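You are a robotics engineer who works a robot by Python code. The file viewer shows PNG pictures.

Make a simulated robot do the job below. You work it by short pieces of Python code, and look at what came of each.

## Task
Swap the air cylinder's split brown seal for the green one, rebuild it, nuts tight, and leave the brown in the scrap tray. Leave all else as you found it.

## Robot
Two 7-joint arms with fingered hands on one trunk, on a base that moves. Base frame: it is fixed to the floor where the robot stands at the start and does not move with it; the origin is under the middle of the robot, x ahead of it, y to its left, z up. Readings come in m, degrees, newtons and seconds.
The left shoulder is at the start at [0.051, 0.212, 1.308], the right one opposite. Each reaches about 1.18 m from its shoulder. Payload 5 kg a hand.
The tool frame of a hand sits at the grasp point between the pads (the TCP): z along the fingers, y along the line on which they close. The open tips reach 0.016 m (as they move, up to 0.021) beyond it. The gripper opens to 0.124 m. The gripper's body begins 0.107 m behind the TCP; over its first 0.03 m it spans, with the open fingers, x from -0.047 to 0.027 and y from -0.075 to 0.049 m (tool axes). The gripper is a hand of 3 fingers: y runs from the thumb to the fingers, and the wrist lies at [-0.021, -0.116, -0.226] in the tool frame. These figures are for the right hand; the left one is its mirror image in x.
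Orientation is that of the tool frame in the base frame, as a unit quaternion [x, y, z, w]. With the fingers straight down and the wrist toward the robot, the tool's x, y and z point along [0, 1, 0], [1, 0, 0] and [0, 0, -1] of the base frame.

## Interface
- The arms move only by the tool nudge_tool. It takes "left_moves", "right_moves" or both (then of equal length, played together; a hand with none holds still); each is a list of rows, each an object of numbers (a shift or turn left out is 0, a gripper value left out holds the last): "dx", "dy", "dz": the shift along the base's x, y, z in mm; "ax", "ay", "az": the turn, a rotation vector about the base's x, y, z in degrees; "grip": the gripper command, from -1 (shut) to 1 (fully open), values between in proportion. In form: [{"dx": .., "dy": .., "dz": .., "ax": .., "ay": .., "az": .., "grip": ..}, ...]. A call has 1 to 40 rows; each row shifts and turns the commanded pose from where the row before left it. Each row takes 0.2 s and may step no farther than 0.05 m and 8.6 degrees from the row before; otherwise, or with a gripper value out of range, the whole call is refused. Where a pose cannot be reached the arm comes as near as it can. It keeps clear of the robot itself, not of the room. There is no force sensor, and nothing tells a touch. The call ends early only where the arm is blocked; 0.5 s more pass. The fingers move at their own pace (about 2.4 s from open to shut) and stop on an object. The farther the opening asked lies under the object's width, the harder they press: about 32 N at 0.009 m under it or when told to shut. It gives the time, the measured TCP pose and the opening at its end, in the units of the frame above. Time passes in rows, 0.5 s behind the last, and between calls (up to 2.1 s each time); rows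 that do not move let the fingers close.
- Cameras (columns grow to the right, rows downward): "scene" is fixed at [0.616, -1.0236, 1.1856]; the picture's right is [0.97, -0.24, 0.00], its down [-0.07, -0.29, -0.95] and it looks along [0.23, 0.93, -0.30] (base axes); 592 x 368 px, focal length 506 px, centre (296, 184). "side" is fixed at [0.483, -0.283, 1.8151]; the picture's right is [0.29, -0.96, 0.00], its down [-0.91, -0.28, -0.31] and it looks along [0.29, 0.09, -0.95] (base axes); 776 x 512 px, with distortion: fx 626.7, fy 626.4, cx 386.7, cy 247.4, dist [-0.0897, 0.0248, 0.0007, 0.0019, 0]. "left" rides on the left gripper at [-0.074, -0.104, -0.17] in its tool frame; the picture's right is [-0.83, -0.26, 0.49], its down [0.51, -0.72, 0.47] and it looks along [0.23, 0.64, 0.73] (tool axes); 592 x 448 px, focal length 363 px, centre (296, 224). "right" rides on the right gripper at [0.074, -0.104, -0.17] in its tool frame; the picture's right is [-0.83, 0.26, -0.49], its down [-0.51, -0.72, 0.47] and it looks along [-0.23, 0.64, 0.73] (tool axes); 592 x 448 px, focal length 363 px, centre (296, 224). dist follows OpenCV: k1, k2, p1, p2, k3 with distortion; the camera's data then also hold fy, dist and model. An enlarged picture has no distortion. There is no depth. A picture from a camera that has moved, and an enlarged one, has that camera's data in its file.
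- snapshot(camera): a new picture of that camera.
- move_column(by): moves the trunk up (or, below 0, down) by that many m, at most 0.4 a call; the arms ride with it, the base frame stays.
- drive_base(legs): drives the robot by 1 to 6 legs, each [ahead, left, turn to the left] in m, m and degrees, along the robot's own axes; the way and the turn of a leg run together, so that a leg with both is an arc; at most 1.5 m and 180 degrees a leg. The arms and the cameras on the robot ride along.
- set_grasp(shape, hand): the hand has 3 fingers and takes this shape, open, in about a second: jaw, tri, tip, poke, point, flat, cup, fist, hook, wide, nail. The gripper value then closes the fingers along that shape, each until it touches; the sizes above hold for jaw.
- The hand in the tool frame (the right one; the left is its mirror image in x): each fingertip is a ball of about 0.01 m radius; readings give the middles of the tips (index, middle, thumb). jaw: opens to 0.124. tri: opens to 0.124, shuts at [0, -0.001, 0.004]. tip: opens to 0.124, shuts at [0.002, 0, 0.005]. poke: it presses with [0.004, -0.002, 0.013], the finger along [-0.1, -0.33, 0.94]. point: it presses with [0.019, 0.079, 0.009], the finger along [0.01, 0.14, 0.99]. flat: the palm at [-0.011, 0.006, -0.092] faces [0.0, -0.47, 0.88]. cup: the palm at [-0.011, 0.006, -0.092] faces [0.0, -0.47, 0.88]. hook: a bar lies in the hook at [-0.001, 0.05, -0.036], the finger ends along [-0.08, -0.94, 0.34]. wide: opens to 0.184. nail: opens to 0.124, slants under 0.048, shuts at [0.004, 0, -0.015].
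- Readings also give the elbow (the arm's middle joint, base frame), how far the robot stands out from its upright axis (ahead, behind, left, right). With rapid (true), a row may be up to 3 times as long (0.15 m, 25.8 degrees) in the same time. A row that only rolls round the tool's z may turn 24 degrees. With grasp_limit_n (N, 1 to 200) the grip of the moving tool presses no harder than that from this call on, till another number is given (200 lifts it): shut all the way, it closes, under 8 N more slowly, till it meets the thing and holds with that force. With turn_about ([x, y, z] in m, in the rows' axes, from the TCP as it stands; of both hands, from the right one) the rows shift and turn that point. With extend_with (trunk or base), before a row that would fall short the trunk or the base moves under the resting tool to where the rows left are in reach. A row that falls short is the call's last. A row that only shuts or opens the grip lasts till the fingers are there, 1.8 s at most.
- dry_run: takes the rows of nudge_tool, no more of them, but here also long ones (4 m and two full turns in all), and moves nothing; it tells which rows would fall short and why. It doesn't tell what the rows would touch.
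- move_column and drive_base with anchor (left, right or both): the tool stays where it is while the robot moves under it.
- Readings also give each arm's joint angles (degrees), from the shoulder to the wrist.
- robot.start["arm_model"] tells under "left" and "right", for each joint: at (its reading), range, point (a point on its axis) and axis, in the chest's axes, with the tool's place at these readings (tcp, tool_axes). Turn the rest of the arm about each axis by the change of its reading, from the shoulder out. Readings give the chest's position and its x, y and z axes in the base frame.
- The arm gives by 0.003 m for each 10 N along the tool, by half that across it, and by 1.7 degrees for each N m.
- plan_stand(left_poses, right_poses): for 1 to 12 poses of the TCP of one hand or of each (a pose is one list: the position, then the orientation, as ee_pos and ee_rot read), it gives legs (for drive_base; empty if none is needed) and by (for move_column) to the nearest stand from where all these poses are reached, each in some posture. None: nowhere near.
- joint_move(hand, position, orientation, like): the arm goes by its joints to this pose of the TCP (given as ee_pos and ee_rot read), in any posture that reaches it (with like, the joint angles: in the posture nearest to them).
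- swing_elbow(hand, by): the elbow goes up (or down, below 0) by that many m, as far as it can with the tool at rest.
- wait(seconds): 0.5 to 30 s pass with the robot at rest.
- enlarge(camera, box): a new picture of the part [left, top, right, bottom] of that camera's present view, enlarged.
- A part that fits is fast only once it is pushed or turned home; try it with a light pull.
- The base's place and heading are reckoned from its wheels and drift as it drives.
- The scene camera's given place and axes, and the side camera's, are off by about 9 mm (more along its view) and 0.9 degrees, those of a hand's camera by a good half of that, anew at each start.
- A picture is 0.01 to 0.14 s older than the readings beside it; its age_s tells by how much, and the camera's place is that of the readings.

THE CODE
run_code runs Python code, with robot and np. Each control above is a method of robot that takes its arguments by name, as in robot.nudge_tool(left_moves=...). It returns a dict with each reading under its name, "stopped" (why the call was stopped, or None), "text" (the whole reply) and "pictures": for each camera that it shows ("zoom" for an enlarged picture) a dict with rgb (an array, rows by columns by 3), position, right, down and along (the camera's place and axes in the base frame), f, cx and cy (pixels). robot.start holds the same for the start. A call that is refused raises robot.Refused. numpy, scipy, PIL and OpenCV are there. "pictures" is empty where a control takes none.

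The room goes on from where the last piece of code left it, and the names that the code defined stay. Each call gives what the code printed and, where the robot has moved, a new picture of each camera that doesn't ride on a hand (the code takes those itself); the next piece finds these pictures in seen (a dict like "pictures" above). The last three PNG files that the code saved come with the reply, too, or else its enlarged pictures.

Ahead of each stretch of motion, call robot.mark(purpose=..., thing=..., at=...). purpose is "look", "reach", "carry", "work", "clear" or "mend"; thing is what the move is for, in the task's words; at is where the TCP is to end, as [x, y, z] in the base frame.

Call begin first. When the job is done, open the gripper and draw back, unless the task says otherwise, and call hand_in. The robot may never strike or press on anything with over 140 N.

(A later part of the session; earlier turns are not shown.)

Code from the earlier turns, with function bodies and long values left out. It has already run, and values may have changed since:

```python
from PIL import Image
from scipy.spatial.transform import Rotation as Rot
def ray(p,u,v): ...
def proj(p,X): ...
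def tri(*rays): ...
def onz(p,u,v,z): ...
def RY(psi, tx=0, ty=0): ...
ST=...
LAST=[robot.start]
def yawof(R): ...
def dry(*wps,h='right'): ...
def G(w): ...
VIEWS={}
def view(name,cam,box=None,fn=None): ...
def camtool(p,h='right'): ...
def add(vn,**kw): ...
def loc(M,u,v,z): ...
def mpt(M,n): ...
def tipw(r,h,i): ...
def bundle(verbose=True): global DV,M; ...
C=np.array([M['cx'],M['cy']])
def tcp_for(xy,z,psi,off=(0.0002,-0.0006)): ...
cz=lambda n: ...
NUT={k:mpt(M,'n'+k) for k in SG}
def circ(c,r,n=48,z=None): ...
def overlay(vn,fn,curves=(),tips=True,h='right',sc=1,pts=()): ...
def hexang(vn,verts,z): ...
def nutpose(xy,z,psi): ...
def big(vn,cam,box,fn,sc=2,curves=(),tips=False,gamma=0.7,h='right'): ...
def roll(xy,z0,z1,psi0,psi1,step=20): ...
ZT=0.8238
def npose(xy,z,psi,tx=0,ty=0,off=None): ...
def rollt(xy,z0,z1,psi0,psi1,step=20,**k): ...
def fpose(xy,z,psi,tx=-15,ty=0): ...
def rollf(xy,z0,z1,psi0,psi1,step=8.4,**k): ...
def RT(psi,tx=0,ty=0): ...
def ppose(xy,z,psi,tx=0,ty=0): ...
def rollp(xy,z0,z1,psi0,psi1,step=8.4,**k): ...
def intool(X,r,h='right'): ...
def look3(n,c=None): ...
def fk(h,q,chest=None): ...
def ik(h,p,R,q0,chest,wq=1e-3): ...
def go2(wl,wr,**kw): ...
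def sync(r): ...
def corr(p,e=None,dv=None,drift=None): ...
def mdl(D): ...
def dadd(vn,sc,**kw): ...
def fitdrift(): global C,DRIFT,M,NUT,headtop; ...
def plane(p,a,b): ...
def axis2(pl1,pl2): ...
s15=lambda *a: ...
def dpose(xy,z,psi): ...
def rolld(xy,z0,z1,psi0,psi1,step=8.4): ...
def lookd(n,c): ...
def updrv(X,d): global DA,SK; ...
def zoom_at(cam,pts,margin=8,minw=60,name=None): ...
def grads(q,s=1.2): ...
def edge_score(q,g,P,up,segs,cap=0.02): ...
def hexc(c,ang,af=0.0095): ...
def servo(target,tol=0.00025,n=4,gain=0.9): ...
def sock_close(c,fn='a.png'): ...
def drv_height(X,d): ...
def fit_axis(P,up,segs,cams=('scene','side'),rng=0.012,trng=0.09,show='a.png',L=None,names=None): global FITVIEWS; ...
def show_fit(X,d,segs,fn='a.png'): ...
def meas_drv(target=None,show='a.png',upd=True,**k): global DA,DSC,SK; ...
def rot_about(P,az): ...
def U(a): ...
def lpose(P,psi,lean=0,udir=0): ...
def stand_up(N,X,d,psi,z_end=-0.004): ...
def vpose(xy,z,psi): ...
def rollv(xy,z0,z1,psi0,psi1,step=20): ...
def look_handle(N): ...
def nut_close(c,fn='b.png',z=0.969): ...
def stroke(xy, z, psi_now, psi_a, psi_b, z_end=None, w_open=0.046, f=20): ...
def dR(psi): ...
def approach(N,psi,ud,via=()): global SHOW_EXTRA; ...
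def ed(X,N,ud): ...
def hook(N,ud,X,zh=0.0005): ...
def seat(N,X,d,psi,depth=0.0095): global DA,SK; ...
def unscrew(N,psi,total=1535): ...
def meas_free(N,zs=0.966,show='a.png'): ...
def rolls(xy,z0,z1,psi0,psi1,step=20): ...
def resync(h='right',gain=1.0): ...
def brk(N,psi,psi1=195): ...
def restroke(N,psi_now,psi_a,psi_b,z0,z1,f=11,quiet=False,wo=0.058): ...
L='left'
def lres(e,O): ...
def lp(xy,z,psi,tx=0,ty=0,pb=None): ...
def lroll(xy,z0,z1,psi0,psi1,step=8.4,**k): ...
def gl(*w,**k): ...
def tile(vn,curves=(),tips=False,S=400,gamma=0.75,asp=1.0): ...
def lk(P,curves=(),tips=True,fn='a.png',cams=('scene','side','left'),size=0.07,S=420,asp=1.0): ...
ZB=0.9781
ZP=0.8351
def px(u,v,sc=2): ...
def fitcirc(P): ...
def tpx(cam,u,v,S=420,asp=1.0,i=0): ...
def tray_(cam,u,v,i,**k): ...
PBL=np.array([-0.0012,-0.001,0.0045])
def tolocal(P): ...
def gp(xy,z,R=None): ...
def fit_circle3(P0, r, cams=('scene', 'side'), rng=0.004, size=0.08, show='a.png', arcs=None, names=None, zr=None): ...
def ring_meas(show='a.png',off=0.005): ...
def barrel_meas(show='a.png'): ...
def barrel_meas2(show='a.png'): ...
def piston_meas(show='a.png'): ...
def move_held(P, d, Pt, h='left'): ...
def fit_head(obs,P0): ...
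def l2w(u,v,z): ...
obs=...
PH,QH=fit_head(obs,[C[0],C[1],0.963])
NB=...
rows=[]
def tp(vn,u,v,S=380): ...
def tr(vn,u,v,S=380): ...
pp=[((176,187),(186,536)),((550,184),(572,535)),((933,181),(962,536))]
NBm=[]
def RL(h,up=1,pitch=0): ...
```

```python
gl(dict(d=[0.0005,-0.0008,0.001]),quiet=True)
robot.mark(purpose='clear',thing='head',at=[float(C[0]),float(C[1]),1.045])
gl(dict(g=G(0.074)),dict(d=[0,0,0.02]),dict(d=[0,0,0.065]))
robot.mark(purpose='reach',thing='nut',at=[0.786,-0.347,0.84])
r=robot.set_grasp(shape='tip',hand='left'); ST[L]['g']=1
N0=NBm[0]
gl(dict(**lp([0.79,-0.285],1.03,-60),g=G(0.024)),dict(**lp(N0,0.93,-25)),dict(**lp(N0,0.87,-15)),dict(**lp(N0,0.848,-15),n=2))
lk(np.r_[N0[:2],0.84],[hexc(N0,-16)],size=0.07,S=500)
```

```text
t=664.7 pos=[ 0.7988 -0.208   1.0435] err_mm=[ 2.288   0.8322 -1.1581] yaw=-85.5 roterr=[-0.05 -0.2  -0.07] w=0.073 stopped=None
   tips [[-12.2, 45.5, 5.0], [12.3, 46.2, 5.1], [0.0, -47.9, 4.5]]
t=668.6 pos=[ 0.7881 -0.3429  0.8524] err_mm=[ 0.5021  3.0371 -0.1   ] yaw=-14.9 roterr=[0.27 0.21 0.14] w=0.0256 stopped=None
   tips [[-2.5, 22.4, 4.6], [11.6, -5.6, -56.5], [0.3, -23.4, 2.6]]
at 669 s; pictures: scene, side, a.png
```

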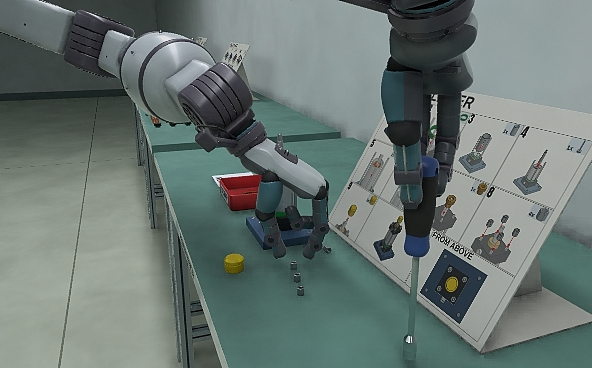

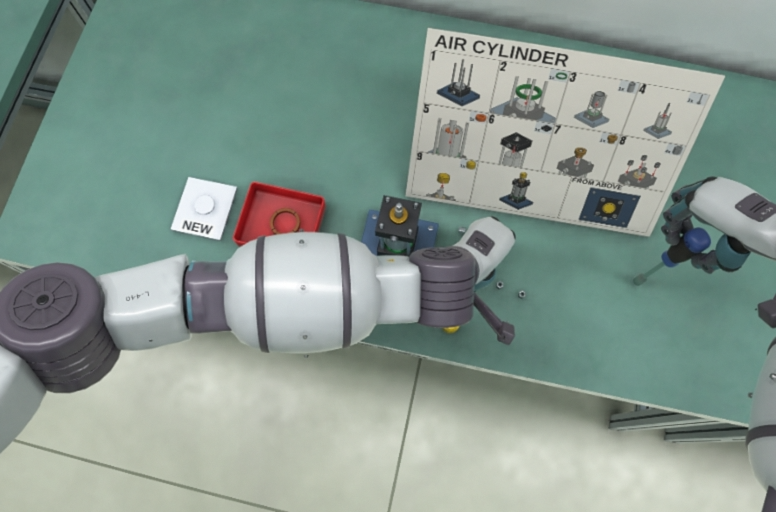

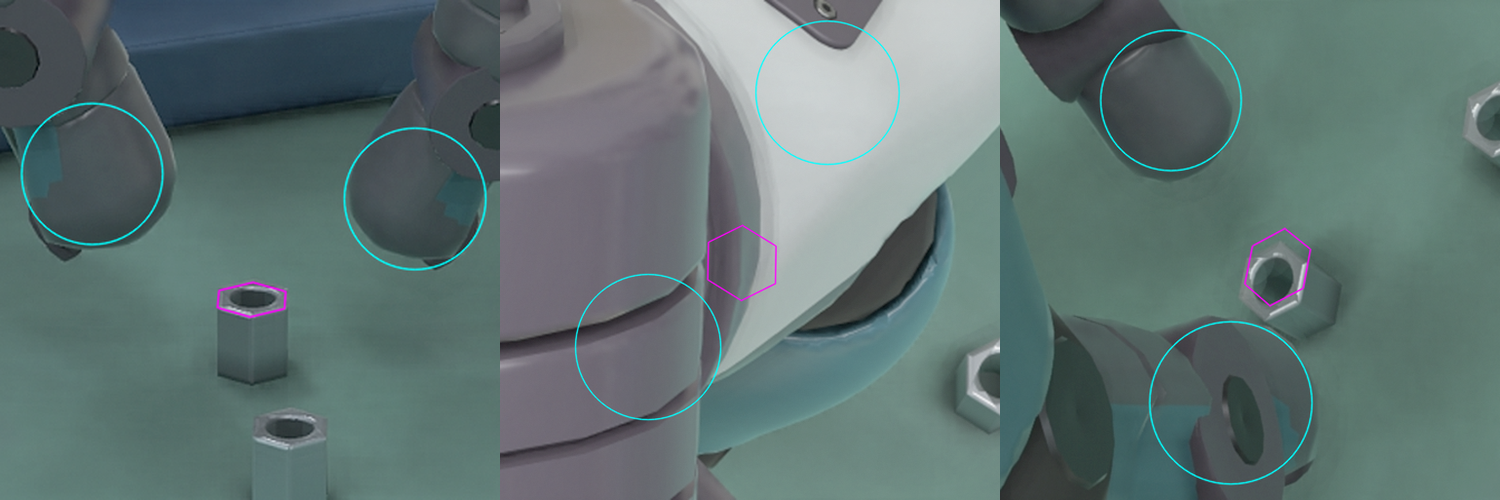

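```python
def td(x,y,z=0): return ST[L]['R'].apply([x/1000,y/1000,z/1000])
gl(dict(d=td(-2.7,-1.2,6),g=G(0.017)),dict(d=td(0,0,7.2),n=2))
lk(np.r_[N0[:2],0.833],[hexc(N0,-16)],size=0.05,S=600,cams=('scene','left'))
```

```text
t=669.7 pos=[ 0.7857 -0.3475  0.838 ] err_mm=[-0.04    0.7345 -1.3   ] yaw=-15.0 roterr=[0.18 0.14 0.05] w=0.0178 stopped=None
   tips [[-2.5, 14.9, 3.3], [11.6, -3.4, -58.2], [-0.8, -15.2, 1.4]]
at 670 s; pictures: scene, side, a.png
```

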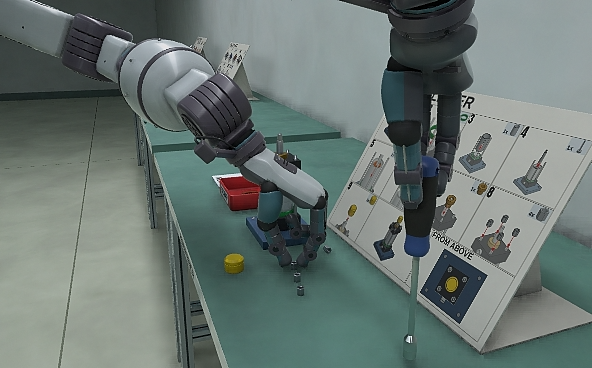

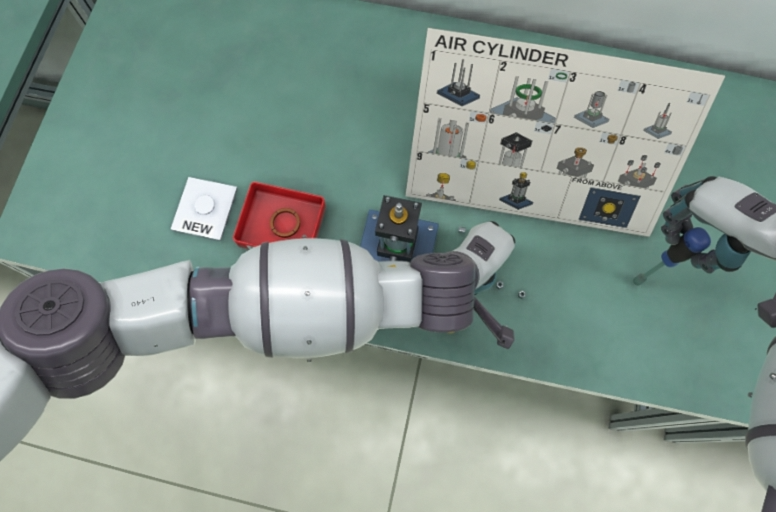

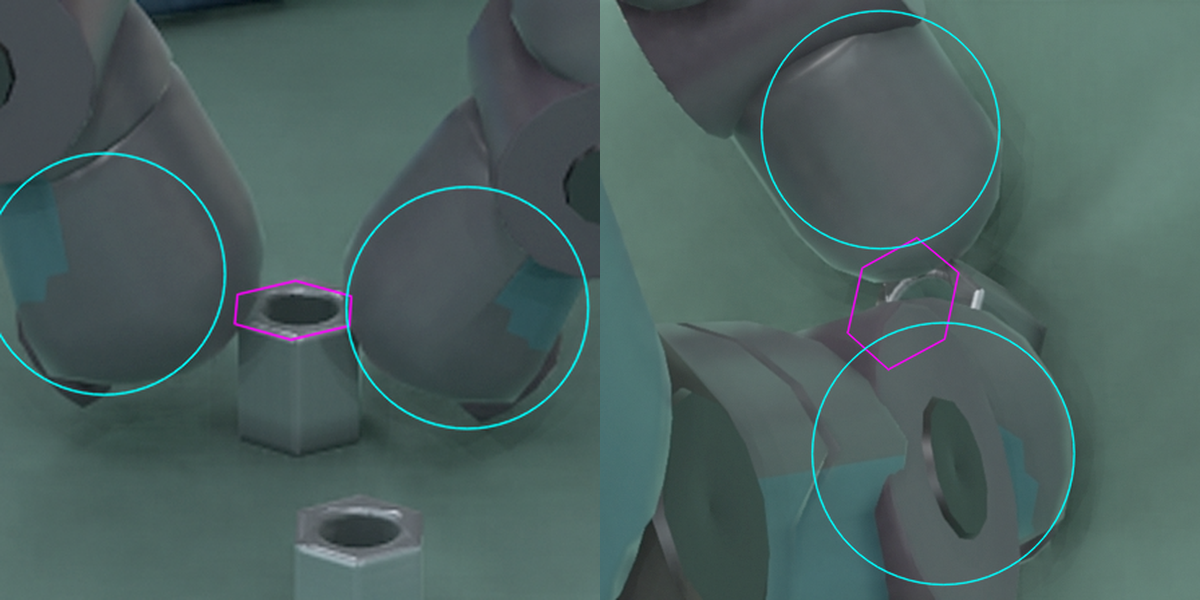

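```python
r=robot.snapshot(camera='scene'); print({k:v for k,v in r.items() if k.startswith('left') or k in('clock',)})
print(LAST[0]['text'])
lk(np.r_[N0[:2],0.830],[],size=0.035,S=700,cams=('scene','left'),tips=False)
```

```text
{}
clock: 669.7
left_ee_pos: [0.7857, -0.3475, 0.838]
left_ee_rot: [0.793, 0.609, 0.0, -0.002]
left_grip_width: 0.0178
left_shape: tip
left_fingertips: [[-0.0025, 0.0149, 0.0033], [0.0116, -0.0034, -0.0582], [-0.0008, -0.0152, 0.0014]]
left_joint angles: [87.9, -9.6, -88.5, 57.0, 36.0, -62.8, 63.1]
left_elbow: [0.4846, 0.0955, 1.1332]
right_ee_pos: [0.8521, -0.5999, 1.0298]
right_ee_rot: [0.383, 0.924, -0.012, 0.008]
right_grip_width: 0.0241
right_shape: tri
right_fingertips: [[0.0118, 0.0179, 0.0041], [-0.0119, 0.0204, 0.004], [0.0007, -0.0257, 0.0041]]
right_joint angles: [109.7, 54.5, -98.3, 45.8, 127.3, -63.7, -64.1]
right_elbow: [0.3554, -0.5813, 1.3012]
left joints allow a turn about the tool's z of: [80.0, -40.0]
trunk travel left (down, up): [-0.496, 0.067]
robot x, y, heading: [-0.0002, 0.0032, -0.6]
stands out: [0.919, 0.26, 0.288, 0.773]
chest position: [0.0334, 0.0005, 1.3163]
chest axes: [[0.9393, -0.0064, -0.3431], [0.0068, 1.0, 0.0], [0.3431, -0.0023, 0.9393]]
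at 670 s; pictures: a.png
```

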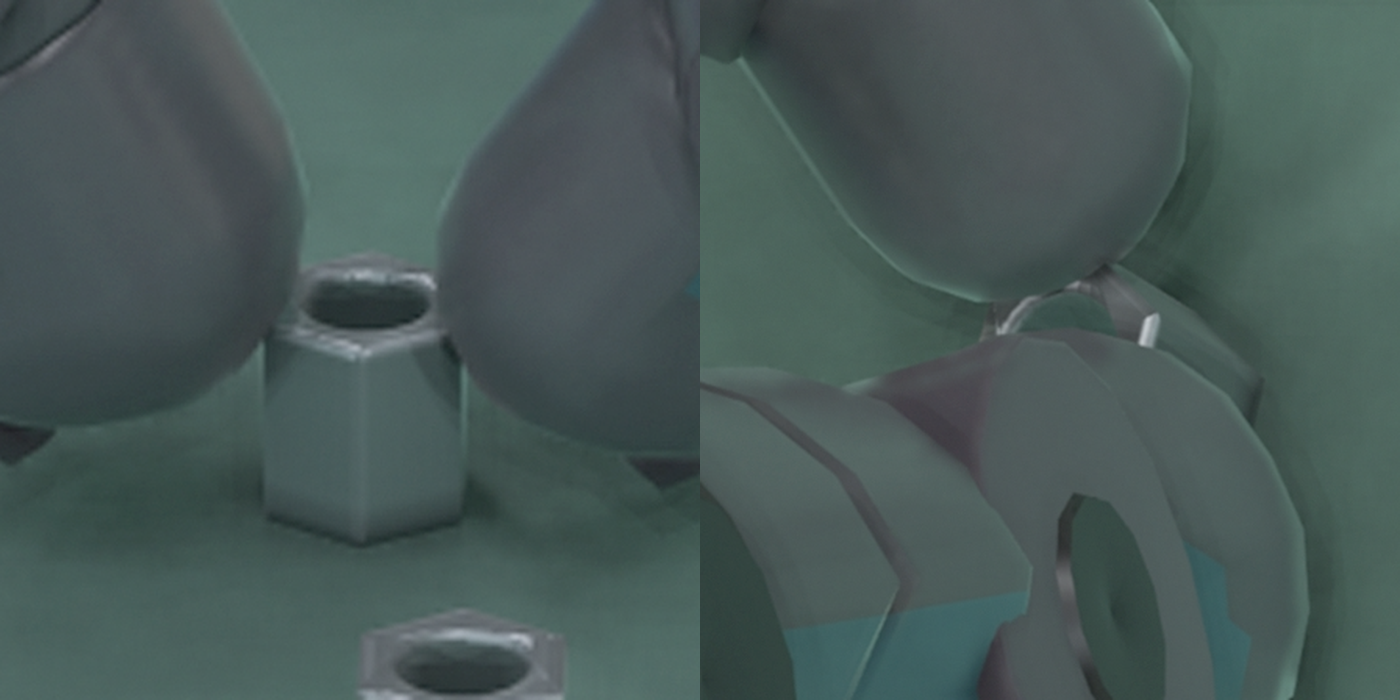

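```python
q=cz('k_left'); r=LAST[0]; I=tipw(r,'left',0); T=tipw(r,'left',2); print(I,T)
uvI=proj(q,I)[0]; m=np.array(tp('k_left',998-700,115,700)); sh=m-uvI; print('shift px',sh, q['f']/np.linalg.norm(I-q['position'])/1000,'px/mm')
for nm,a,b in(('centre',(1062,345),(366,303)),):
    uv=np.array(tp('k_left',a[0]-700,a[1],700))-sh
    X,e=tri(ray(q,*uv),tr('k_scene',*b,700)); print(nm,X,e,'tool rel. ball mid',ST[L]['R'].inv().apply(X-(I+T)/2)*1000)
```

```text
[ 0.7994 -0.3537  0.8346] [ 0.7708 -0.3443  0.8366]
shift px [ 7.4374 43.6464] 12.545183161427847 px/mm
centre [ 0.7863 -0.3501  0.8345] [0.2, 0.2] tool rel. ball mid [-0.7109  1.4286  1.1427]
at 670 s; pictures: none, as the robot has not moved
```

```python
robot.mark(purpose='carry',thing='nut',at=[float(NUT['BL'][0]),float(NUT['BL'][1]),0.983])
gl(dict(g=-1),grasp_limit_n=7)
gl(dict(d=[0,0,0.016],n=2))
lk(np.r_[N0[0],N0[1]-0.003,0.842],[],size=0.05,S=600,cams=('scene','left'),tips=False)
```

```text
t=670.5 pos=[ 0.7857 -0.3475  0.8385] err_mm=[-0.04    0.7345 -0.8   ] yaw=-15.0 roterr=[0.18 0.14 0.05] w=0.0097 stopped=None
   tips [[-2.5, 14.8, 4.9], [12.9, -4.9, -58.5], [-0.4, -13.1, 3.3]]
t=671.4 pos=[ 0.7859 -0.3484  0.8538] err_mm=[ 0.16   -0.1655 -1.5   ] yaw=-15.0 roterr=[0.34 0.12 0.05] w=0.0043 stopped=None
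   tips [[-2.7, 9.4, 4.7], [13.9, -4.8, -60.6], [0.2, -10.0, 2.5]]
at 671 s; pictures: scene, side, a.png
```

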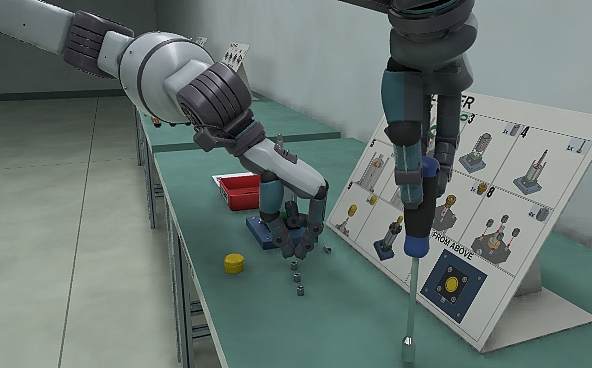

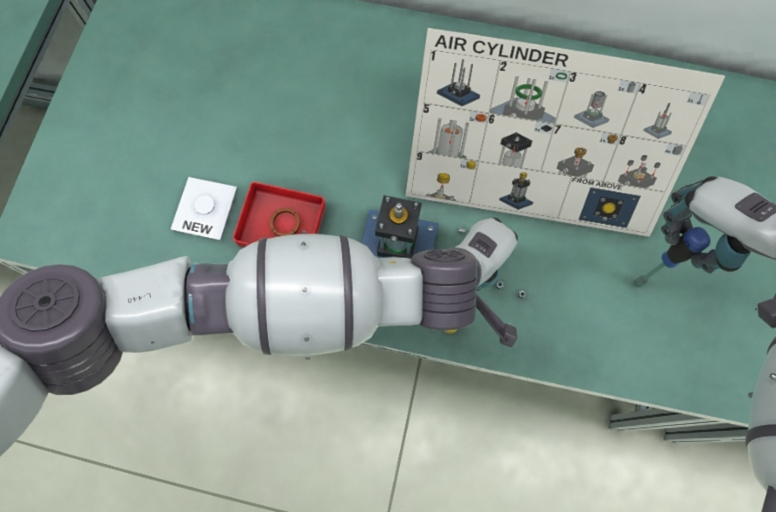

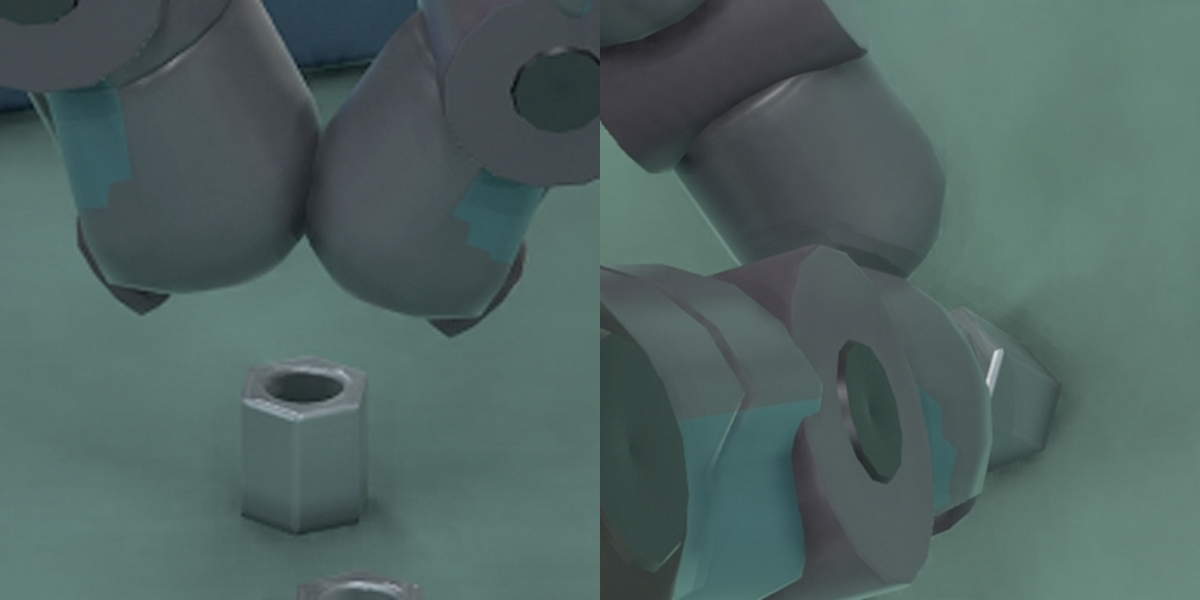

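```python
ns=[(k,v['cam'],v['r'].get('left_shape'),v['r'].get('left_grip_width'),v['r']['clock'],v['r'].get('left_ee_pos')) for k,v in VIEWS.items() if v['r'].get('left_shape') in('nail','tip') and v['r']['clock']>150]
for n in ns: print(n)
```

```text
('_s', 'left', 'tip', 0.0043, 671.4, [0.7859, -0.3484, 0.8538])
('s', 'scene', 'tip', 0.0357, 508.7, [0.7963, -0.2015, 0.9964])
('l0', 'left', 'tip', 0.0269, 417.6, [0.7755, -0.0854, 1.0765])
('l1', 'left', 'tip', 0.0269, 417.6, [0.7755, -0.0854, 1.0765])
('nt', 'side', 'tip', 0.0269, 417.6, [0.7755, -0.0854, 1.0765])
('k_scene', 'scene', 'tip', 0.0043, 671.4, [0.7859, -0.3484, 0.8538])
('k_side', 'side', 'tip', 0.0256, 668.6, [0.7881, -0.3429, 0.8524])
('k_left', 'left', 'tip', 0.0043, 671.4, [0.7859, -0.3484, 0.8538])
('l2', 'left', 'tip', 0.0205, 419.4, [0.8173, -0.1851, 0.9826])
('c1', 'scene', 'tip', 0.0428, 496.2, [0.8961, 0.1735, 0.8853])
('c2', 'side', 'tip', 0.0428, 496.2, [0.8961, 0.1735, 0.8853])
('m1', 'scene', 'tip', 0.046, 533.0, [0.7944, -0.2024, 0.9722])
('m2', 'side', 'tip', 0.0461, 529.9, [0.7882, -0.2008, 0.9846])
('g1', 'scene', 'nail', 0.0422, 589.0, [0.7685, 0.1333, 0.8266])
('g2', 'side', 'nail', 0.0465, 586.2, [0.7691, 0.1305, 0.8461])
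('g3', 'scene', 'nail', 0.0422, 590.8, [0.766, 0.1333, 0.8447])
('c3', 'scene', 'tip', 0.0667, 613.2, [0.7981, -0.2023, 0.8979])
at 671 s; pictures: none, as the robot has not moved
```

```python
overlay('g1','a.png',[],tips=True,h='left',sc=2); overlay('g3','b.png',[],tips=True,h='left',sc=2)
for k in('g1','g3'): print(VIEWS[k]['r']['left_fingertips'],VIEWS[k]['r']['left_ee_rot'],VIEWS[k]['f'])
```

```text
[[-0.003, 0.0314, -0.0144], [0.0129, -0.0048, -0.0649], [-0.0023, -0.0329, -0.0157]] [0.731, 0.682, -0.001, -0.003] 4228.1
[[-0.003, 0.0314, -0.0144], [0.0132, -0.0041, -0.0677], [-0.0023, -0.0329, -0.0157]] [0.731, 0.682, -0.001, -0.002] 4228.1
at 671 s; pictures: a.png, b.png
```

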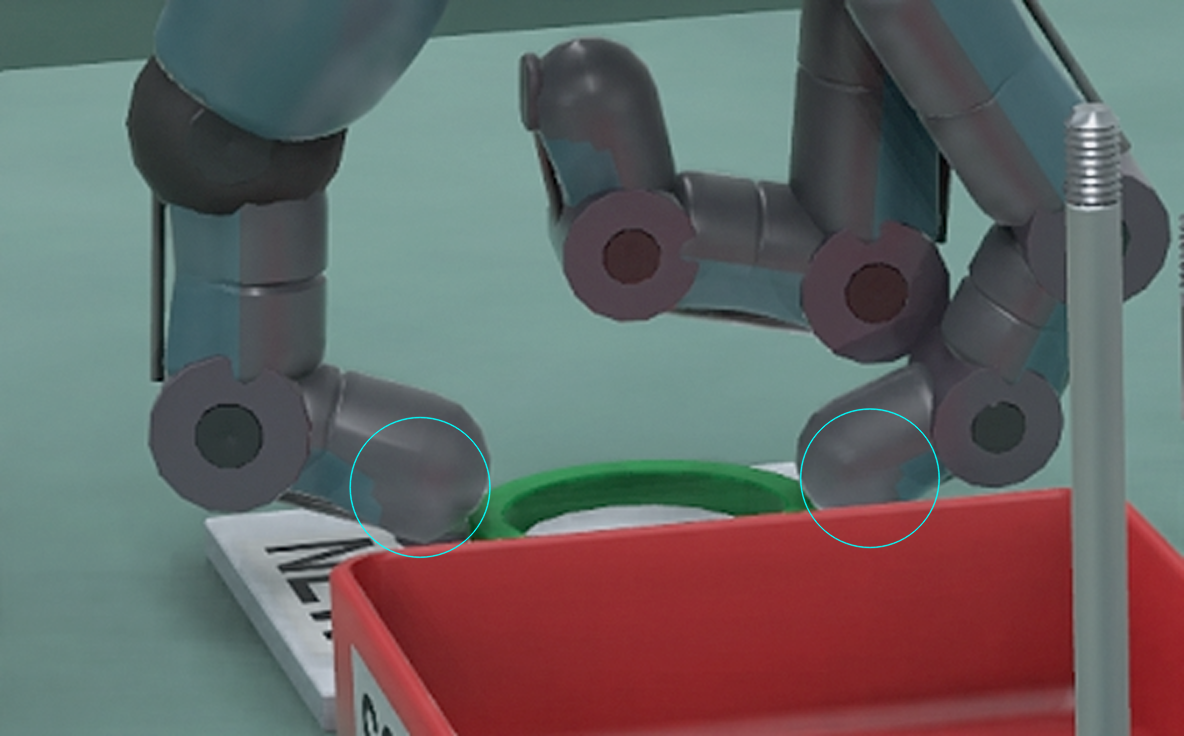

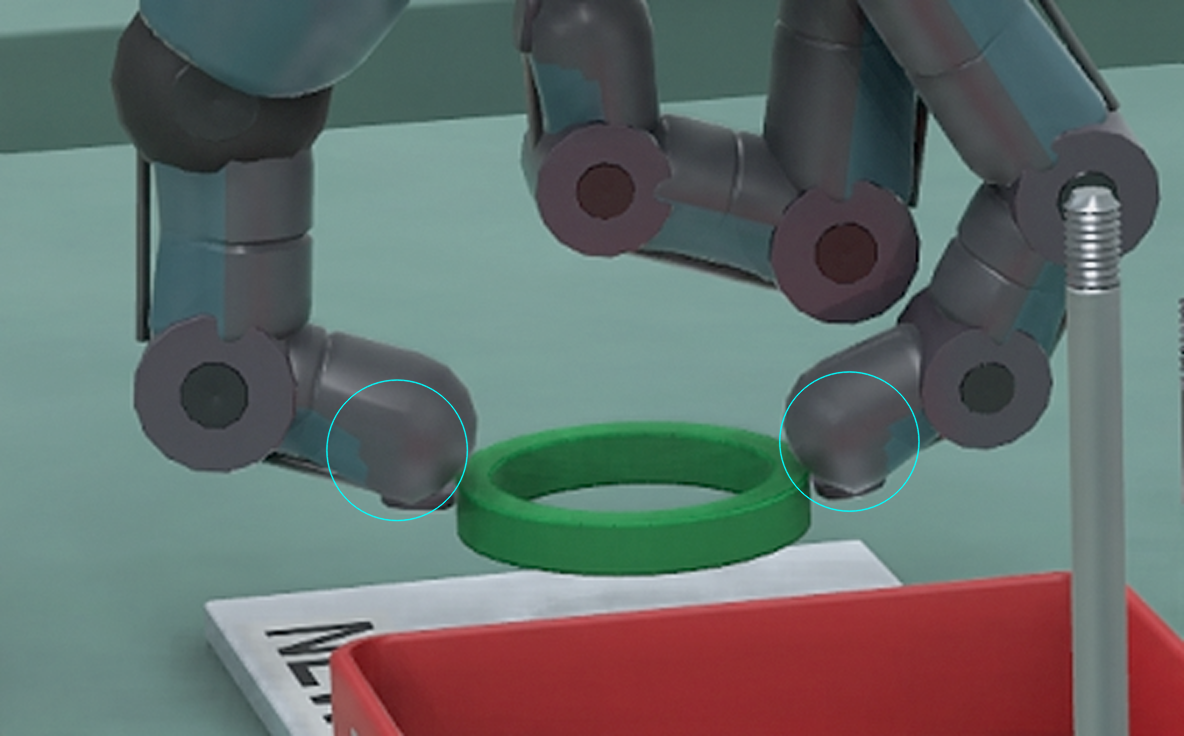

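```python
N0=onz(cz('k_scene'),*tp('k_scene',304,386,600),0.8345); print(N0)
robot.mark(purpose='mend',thing='nut',at=[float(N0[0]),float(N0[1]),0.837])
w=lp(N0,0.8325,-18); print(w['p'],ST[L]['p'])
w['p']=w['p']+RY(-18).apply([0.0002,-0.0012,0])
gl(dict(g=G(0.02)),dict(p=w['p']+[0,0,0.006],R=w['R']),dict(p=w['p'],n=2))
lk(np.r_[N0[:2],0.830],[hexc(N0,-20)],size=0.045,S=700,cams=('scene','left'),tips=True)
```

```text
[ 0.7862 -0.351   0.8345]
[ 0.7876 -0.3502  0.837 ] [ 0.7857 -0.3482  0.8553]
t=673.0 pos=[ 0.7865 -0.3486  0.8362] err_mm=[ 0.0146  1.0084 -0.8   ] yaw=-18.0 roterr=[-0.16  0.03  0.02] w=0.0196 stopped=None
   tips [[-1.2, 20.5, 4.9], [12.8, -4.5, -56.9], [-0.1, -21.3, 3.4]]
at 673 s; pictures: scene, side, a.png
```

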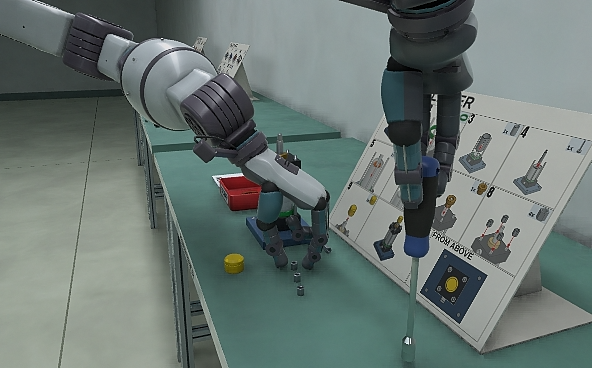

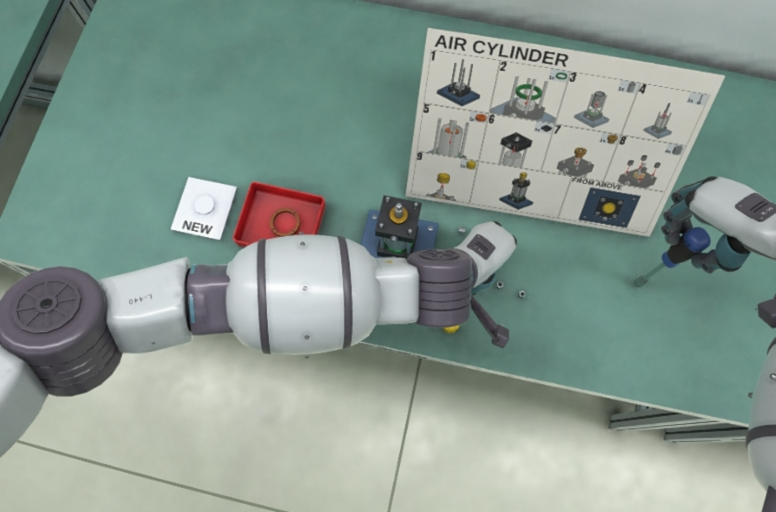

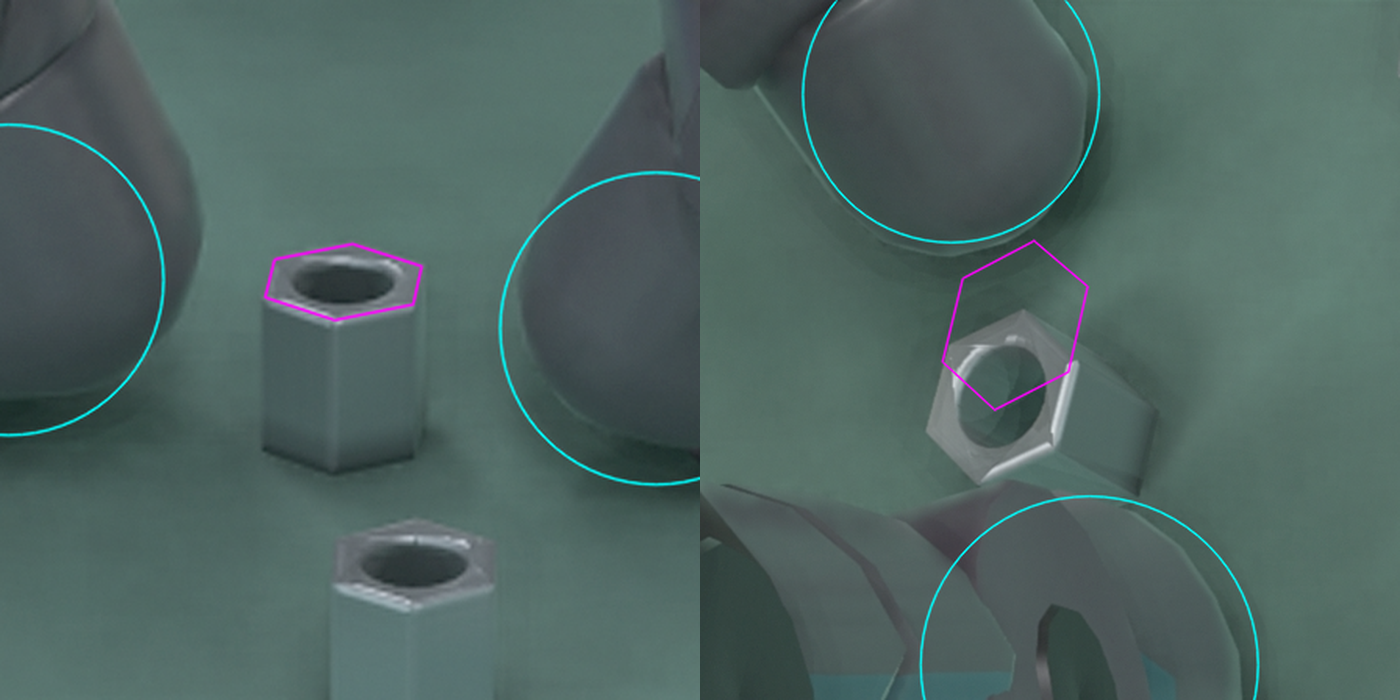

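```python
R=RT(-19,-3,0); p=ST[L]['p']+ST[L]['R'].apply(PBL)-R.apply(PBL)+td(0,-0.8,1.0)
gl(dict(p=p,R=R),quiet=True)
gl(dict(g=-1),dict(n=1),grasp_limit_n=4)
lk(np.r_[N0[:2],0.830],[],size=0.045,S=600,cams=('scene','left'),tips=False)
```

```text
t=675.1 pos=[ 0.7851 -0.3507  0.8378] err_mm=[-0.4149 -1.3927  1.7538] yaw=-19.4 roterr=[ 0.11  0.52 -0.38] w=0.0027 stopped=None
   tips [[-3.5, 10.1, 5.0], [12.4, -4.7, -64.1], [-0.2, -15.1, 3.2]]
at 675 s; pictures: scene, side, a.png
```

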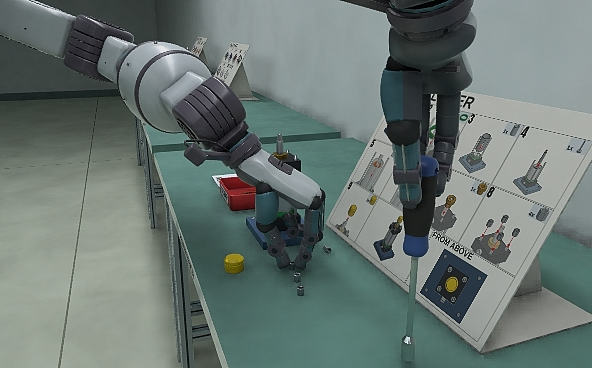

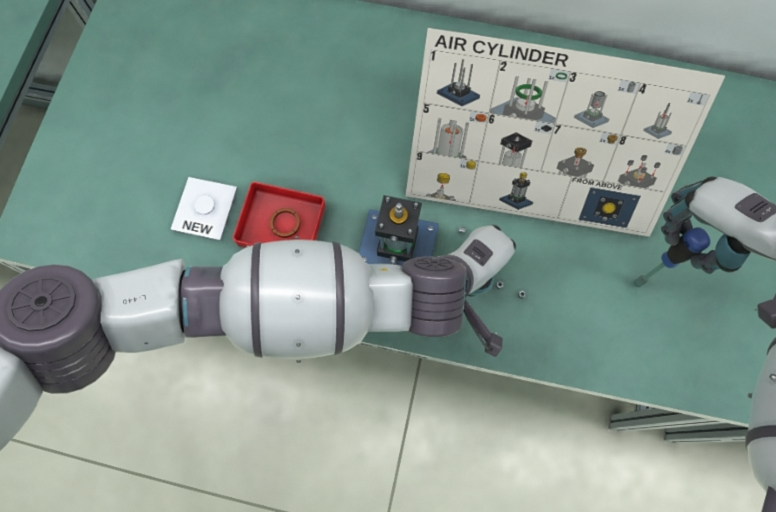

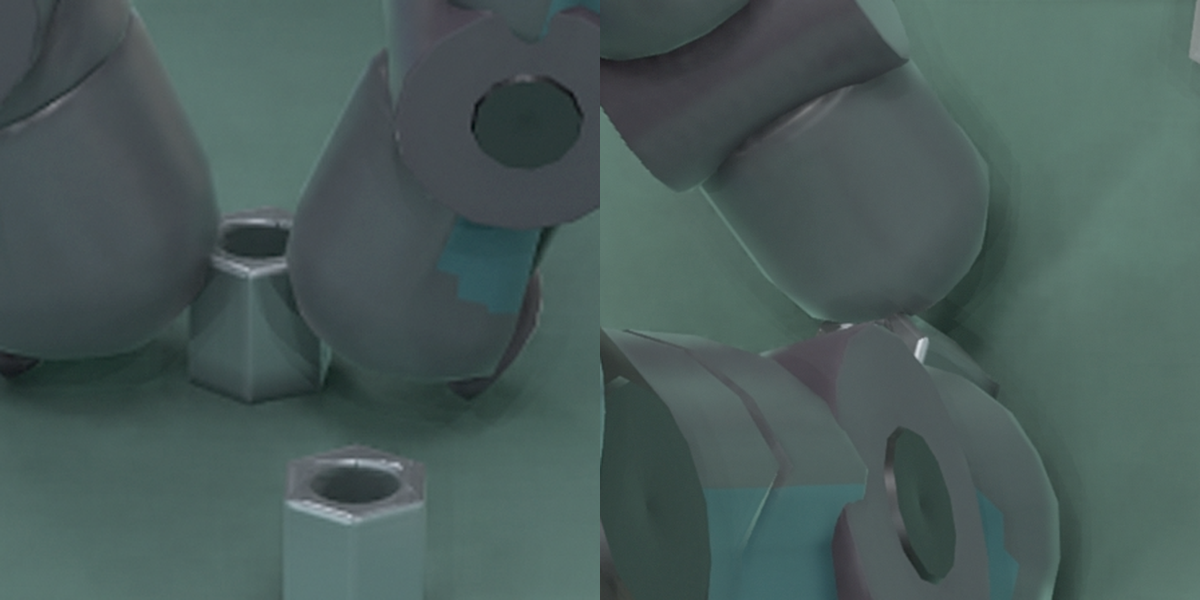

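```python
robot.mark(purpose='carry',thing='nut',at=[float(NUT['BL'][0]),float(NUT['BL'][1]),0.983])
gl(dict(d=[0,0,0.006],n=2))
lk(np.r_[N0[:2],0.834],[],size=0.045,S=600,cams=('scene','left'),tips=False)
```

```text
t=676.0 pos=[ 0.7851 -0.3486  0.8403] err_mm=[-0.4149  0.7073 -1.7462] yaw=-19.2 roterr=[ 0.14  0.26 -0.22] w=0.003 stopped=None
   tips [[-3.5, 10.0, 6.6], [12.5, -4.4, -65.8], [-0.2, -15.1, 3.2]]
at 676 s; pictures: scene, side, a.png
```

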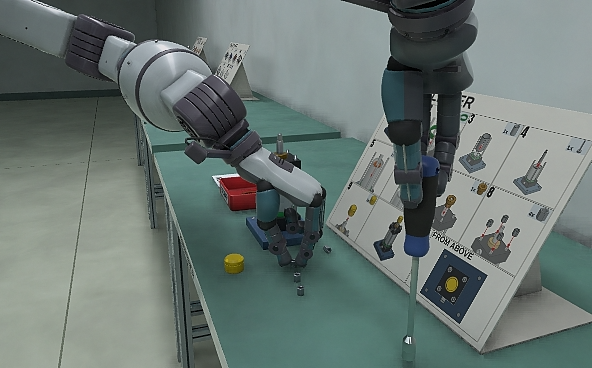

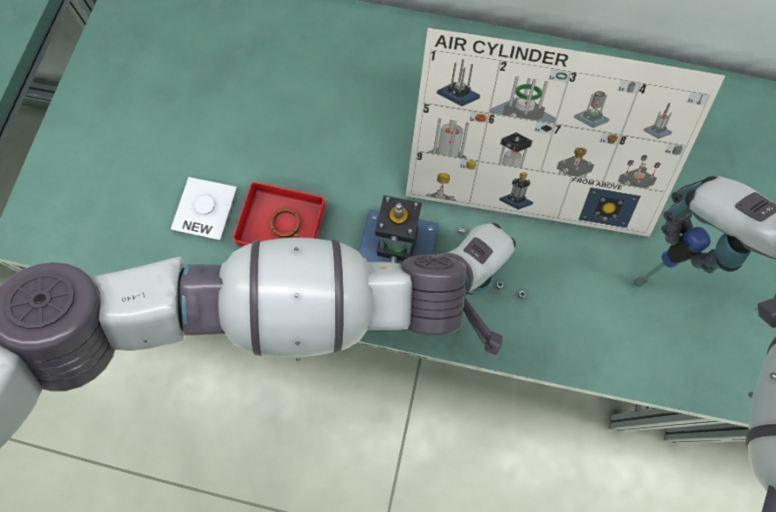

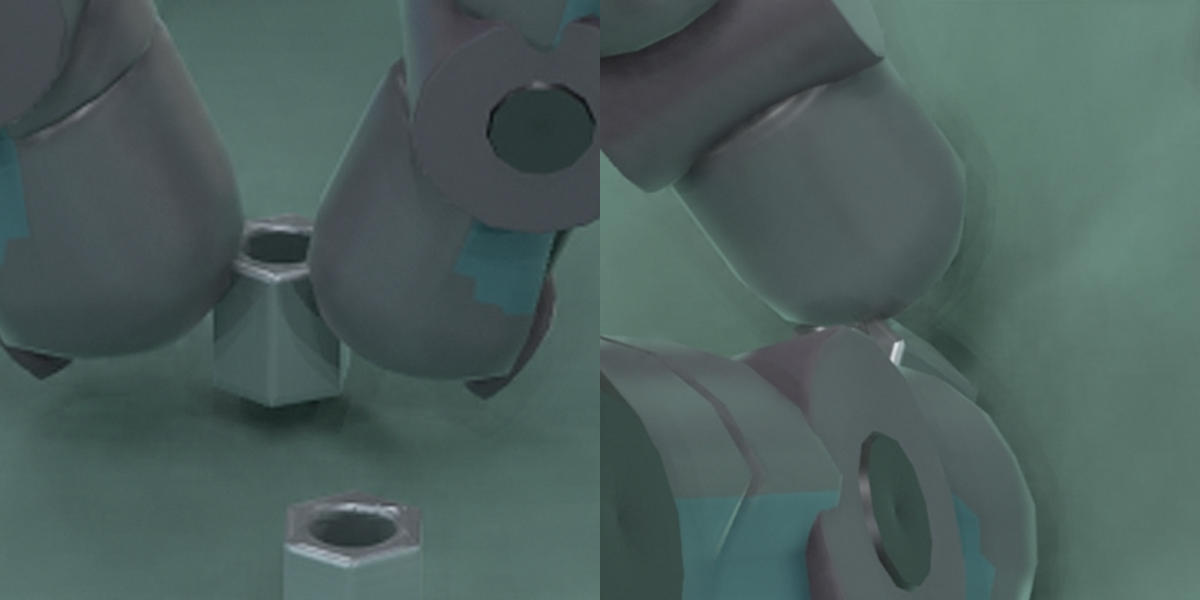

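```python
PN=np.array([-0.0005,-0.0020,0.0150])
def np_(xy,z,psi,tx=-3): return lp(xy,z,psi,tx,0,pb=PN)
S=NUT['FR']
robot.mark(purpose='carry',thing='nut',at=[float(S[0]),float(S[1]),0.982])
gl(dict(d=[0,0,0.012]),np_([0.783,-0.335],0.90,-14),np_([0.778,-0.285],0.985,-5),np_([S[0],S[1]-0.012],0.99,0),dict(**np_(S,0.976,0),n=2))
def stud(S): return [circ(S,0.0019,z=0.9718),np.array([[S[0],S[1],0.9718],[S[0],S[1],0.99]])]
lk(np.r_[S[:2],0.976],stud(S),size=0.04,S=520,tips=False)
```

```text
t=678.5 pos=[ 0.7787 -0.2274  0.9904] err_mm=[-0.3401  1.5117 -0.6841] yaw=-0.2 roterr=[-0.08  0.   -0.16] w=0.0 stopped=None
   tips [[-3.1, 4.2, 4.6], [13.0, -4.1, -60.9], [-0.2, -11.1, 3.5]]
at 680 s; pictures: scene, side, a.png
```

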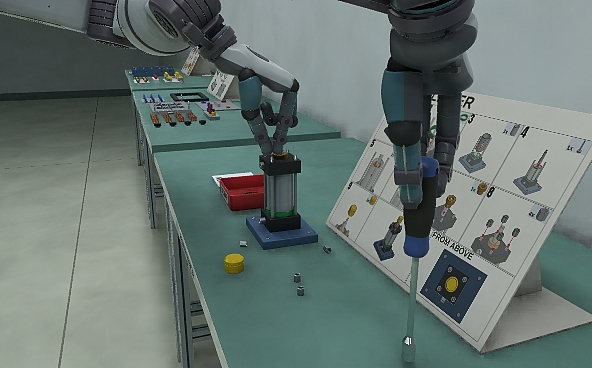

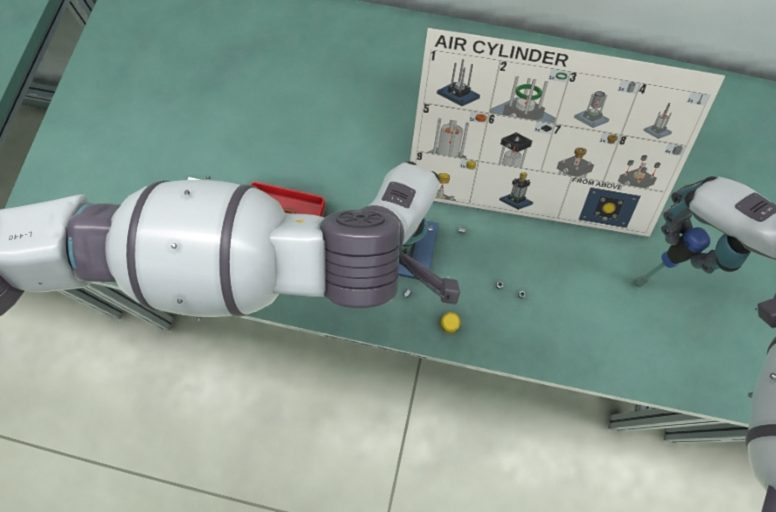

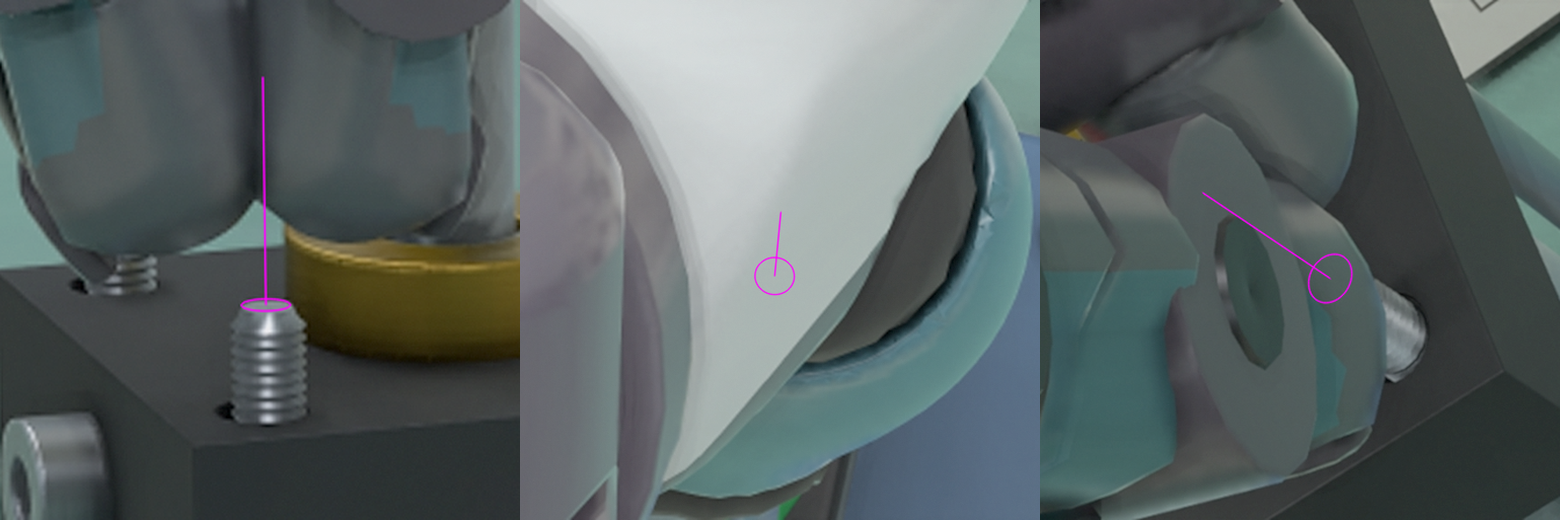

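```python
PNL=np.array([-0.0027,-0.0007,-0.005])
def nl(xy,z,psi,tx=0,ty=0): return lp(xy,z,psi,tx,ty,pb=PNL)
N1=NBm[1]+[0,-0.002,0.001]; ZBN=0.8225
robot.mark(purpose='reach',thing='nut',at=[float(N1[0]),float(N1[1]),0.818])
gl(dict(d=[0,-0.008,0.008]),dict(d=[0,-0.06,0.0]),quiet=True)
r=robot.set_grasp(shape='nail',hand='left'); ST[L]['g']=1
gl(dict(**nl([0.781,-0.36],0.94,-8),g=G(0.021),n=4),dict(**nl(N1,0.87,-13),n=4),dict(**nl(N1,0.838,-13),n=3))
lk(np.r_[N1[:2],0.838],[hexc(N1,-13)],size=0.07,S=700,cams=('scene','left'))
```

```text
t=686.0 pos=[ 0.7833 -0.3866  0.8321] err_mm=[ 0.4623 -1.0932 -0.9   ] yaw=-12.9 roterr=[ 0.16 -0.02  0.09] w=0.0214 stopped=None
   tips [[-5.0, 18.2, -15.6], [12.8, -4.6, -56.2], [-3.3, -22.5, -16.8]]
at 686 s; pictures: scene, side, a.png
```

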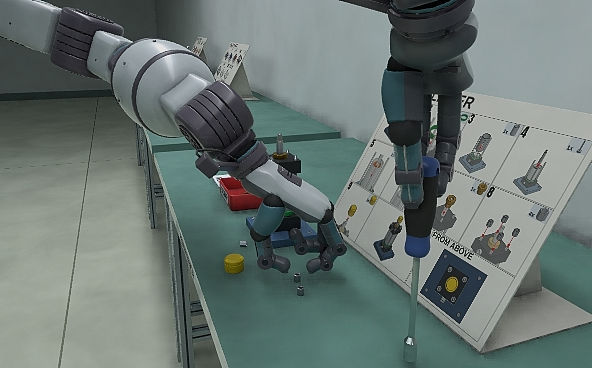

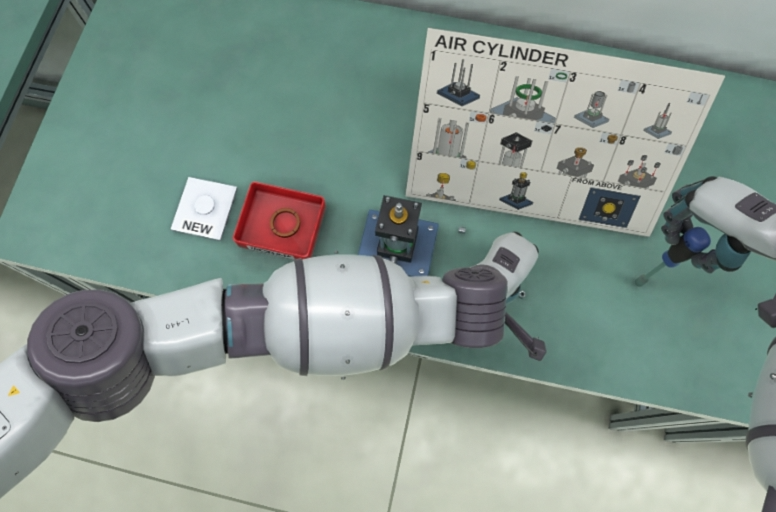

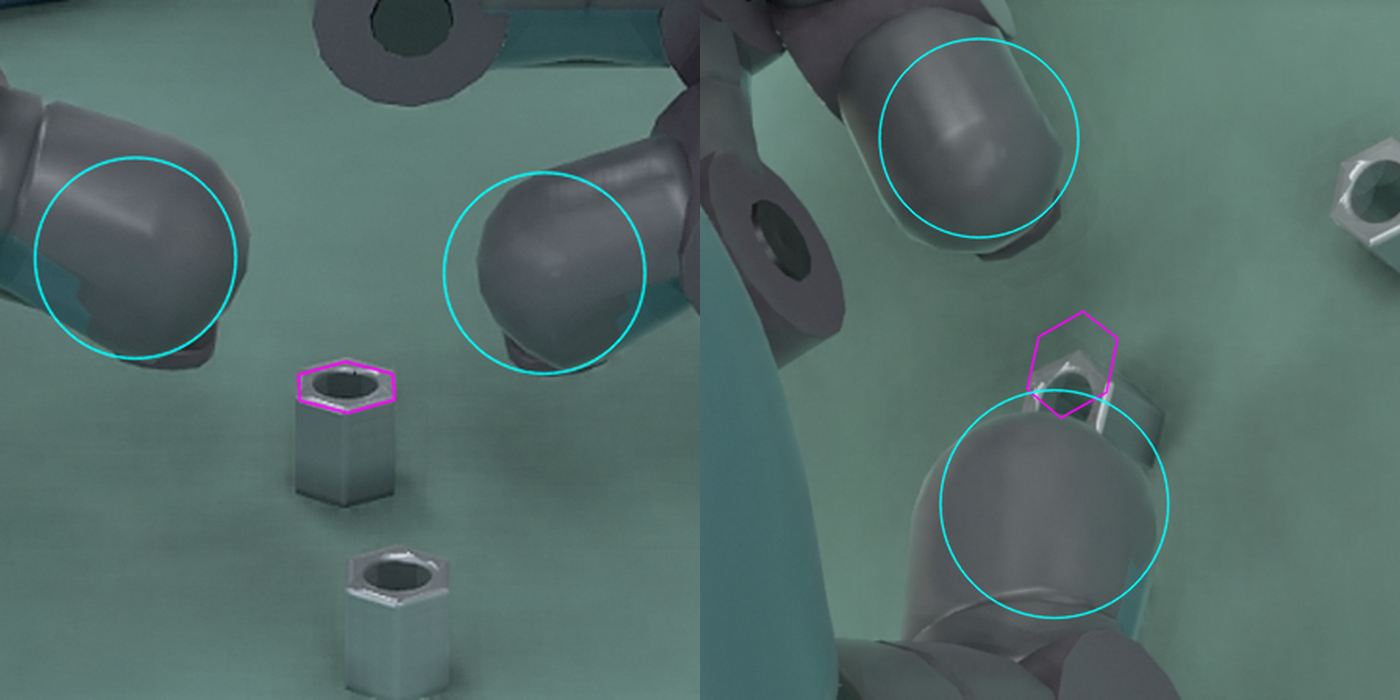

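```python
gl(dict(d=td(2.2,-1.5,8)),dict(d=td(0,0,8.3),n=3))
lk(np.r_[N1[:2],0.830],[hexc(N1,-13)],size=0.05,S=700,cams=('scene','left'))
```

```text
t=687.8 pos=[ 0.7813 -0.3827  0.8154] err_mm=[-0.5711  0.3258 -1.3   ] yaw=-12.9 roterr=[ 0.16 -0.02  0.09] w=0.0208 stopped=None
   tips [[-4.9, 19.3, -14.8], [13.3, -5.1, -57.1], [-3.4, -21.5, -17.0]]
at 688 s; pictures: scene, side, a.png
```

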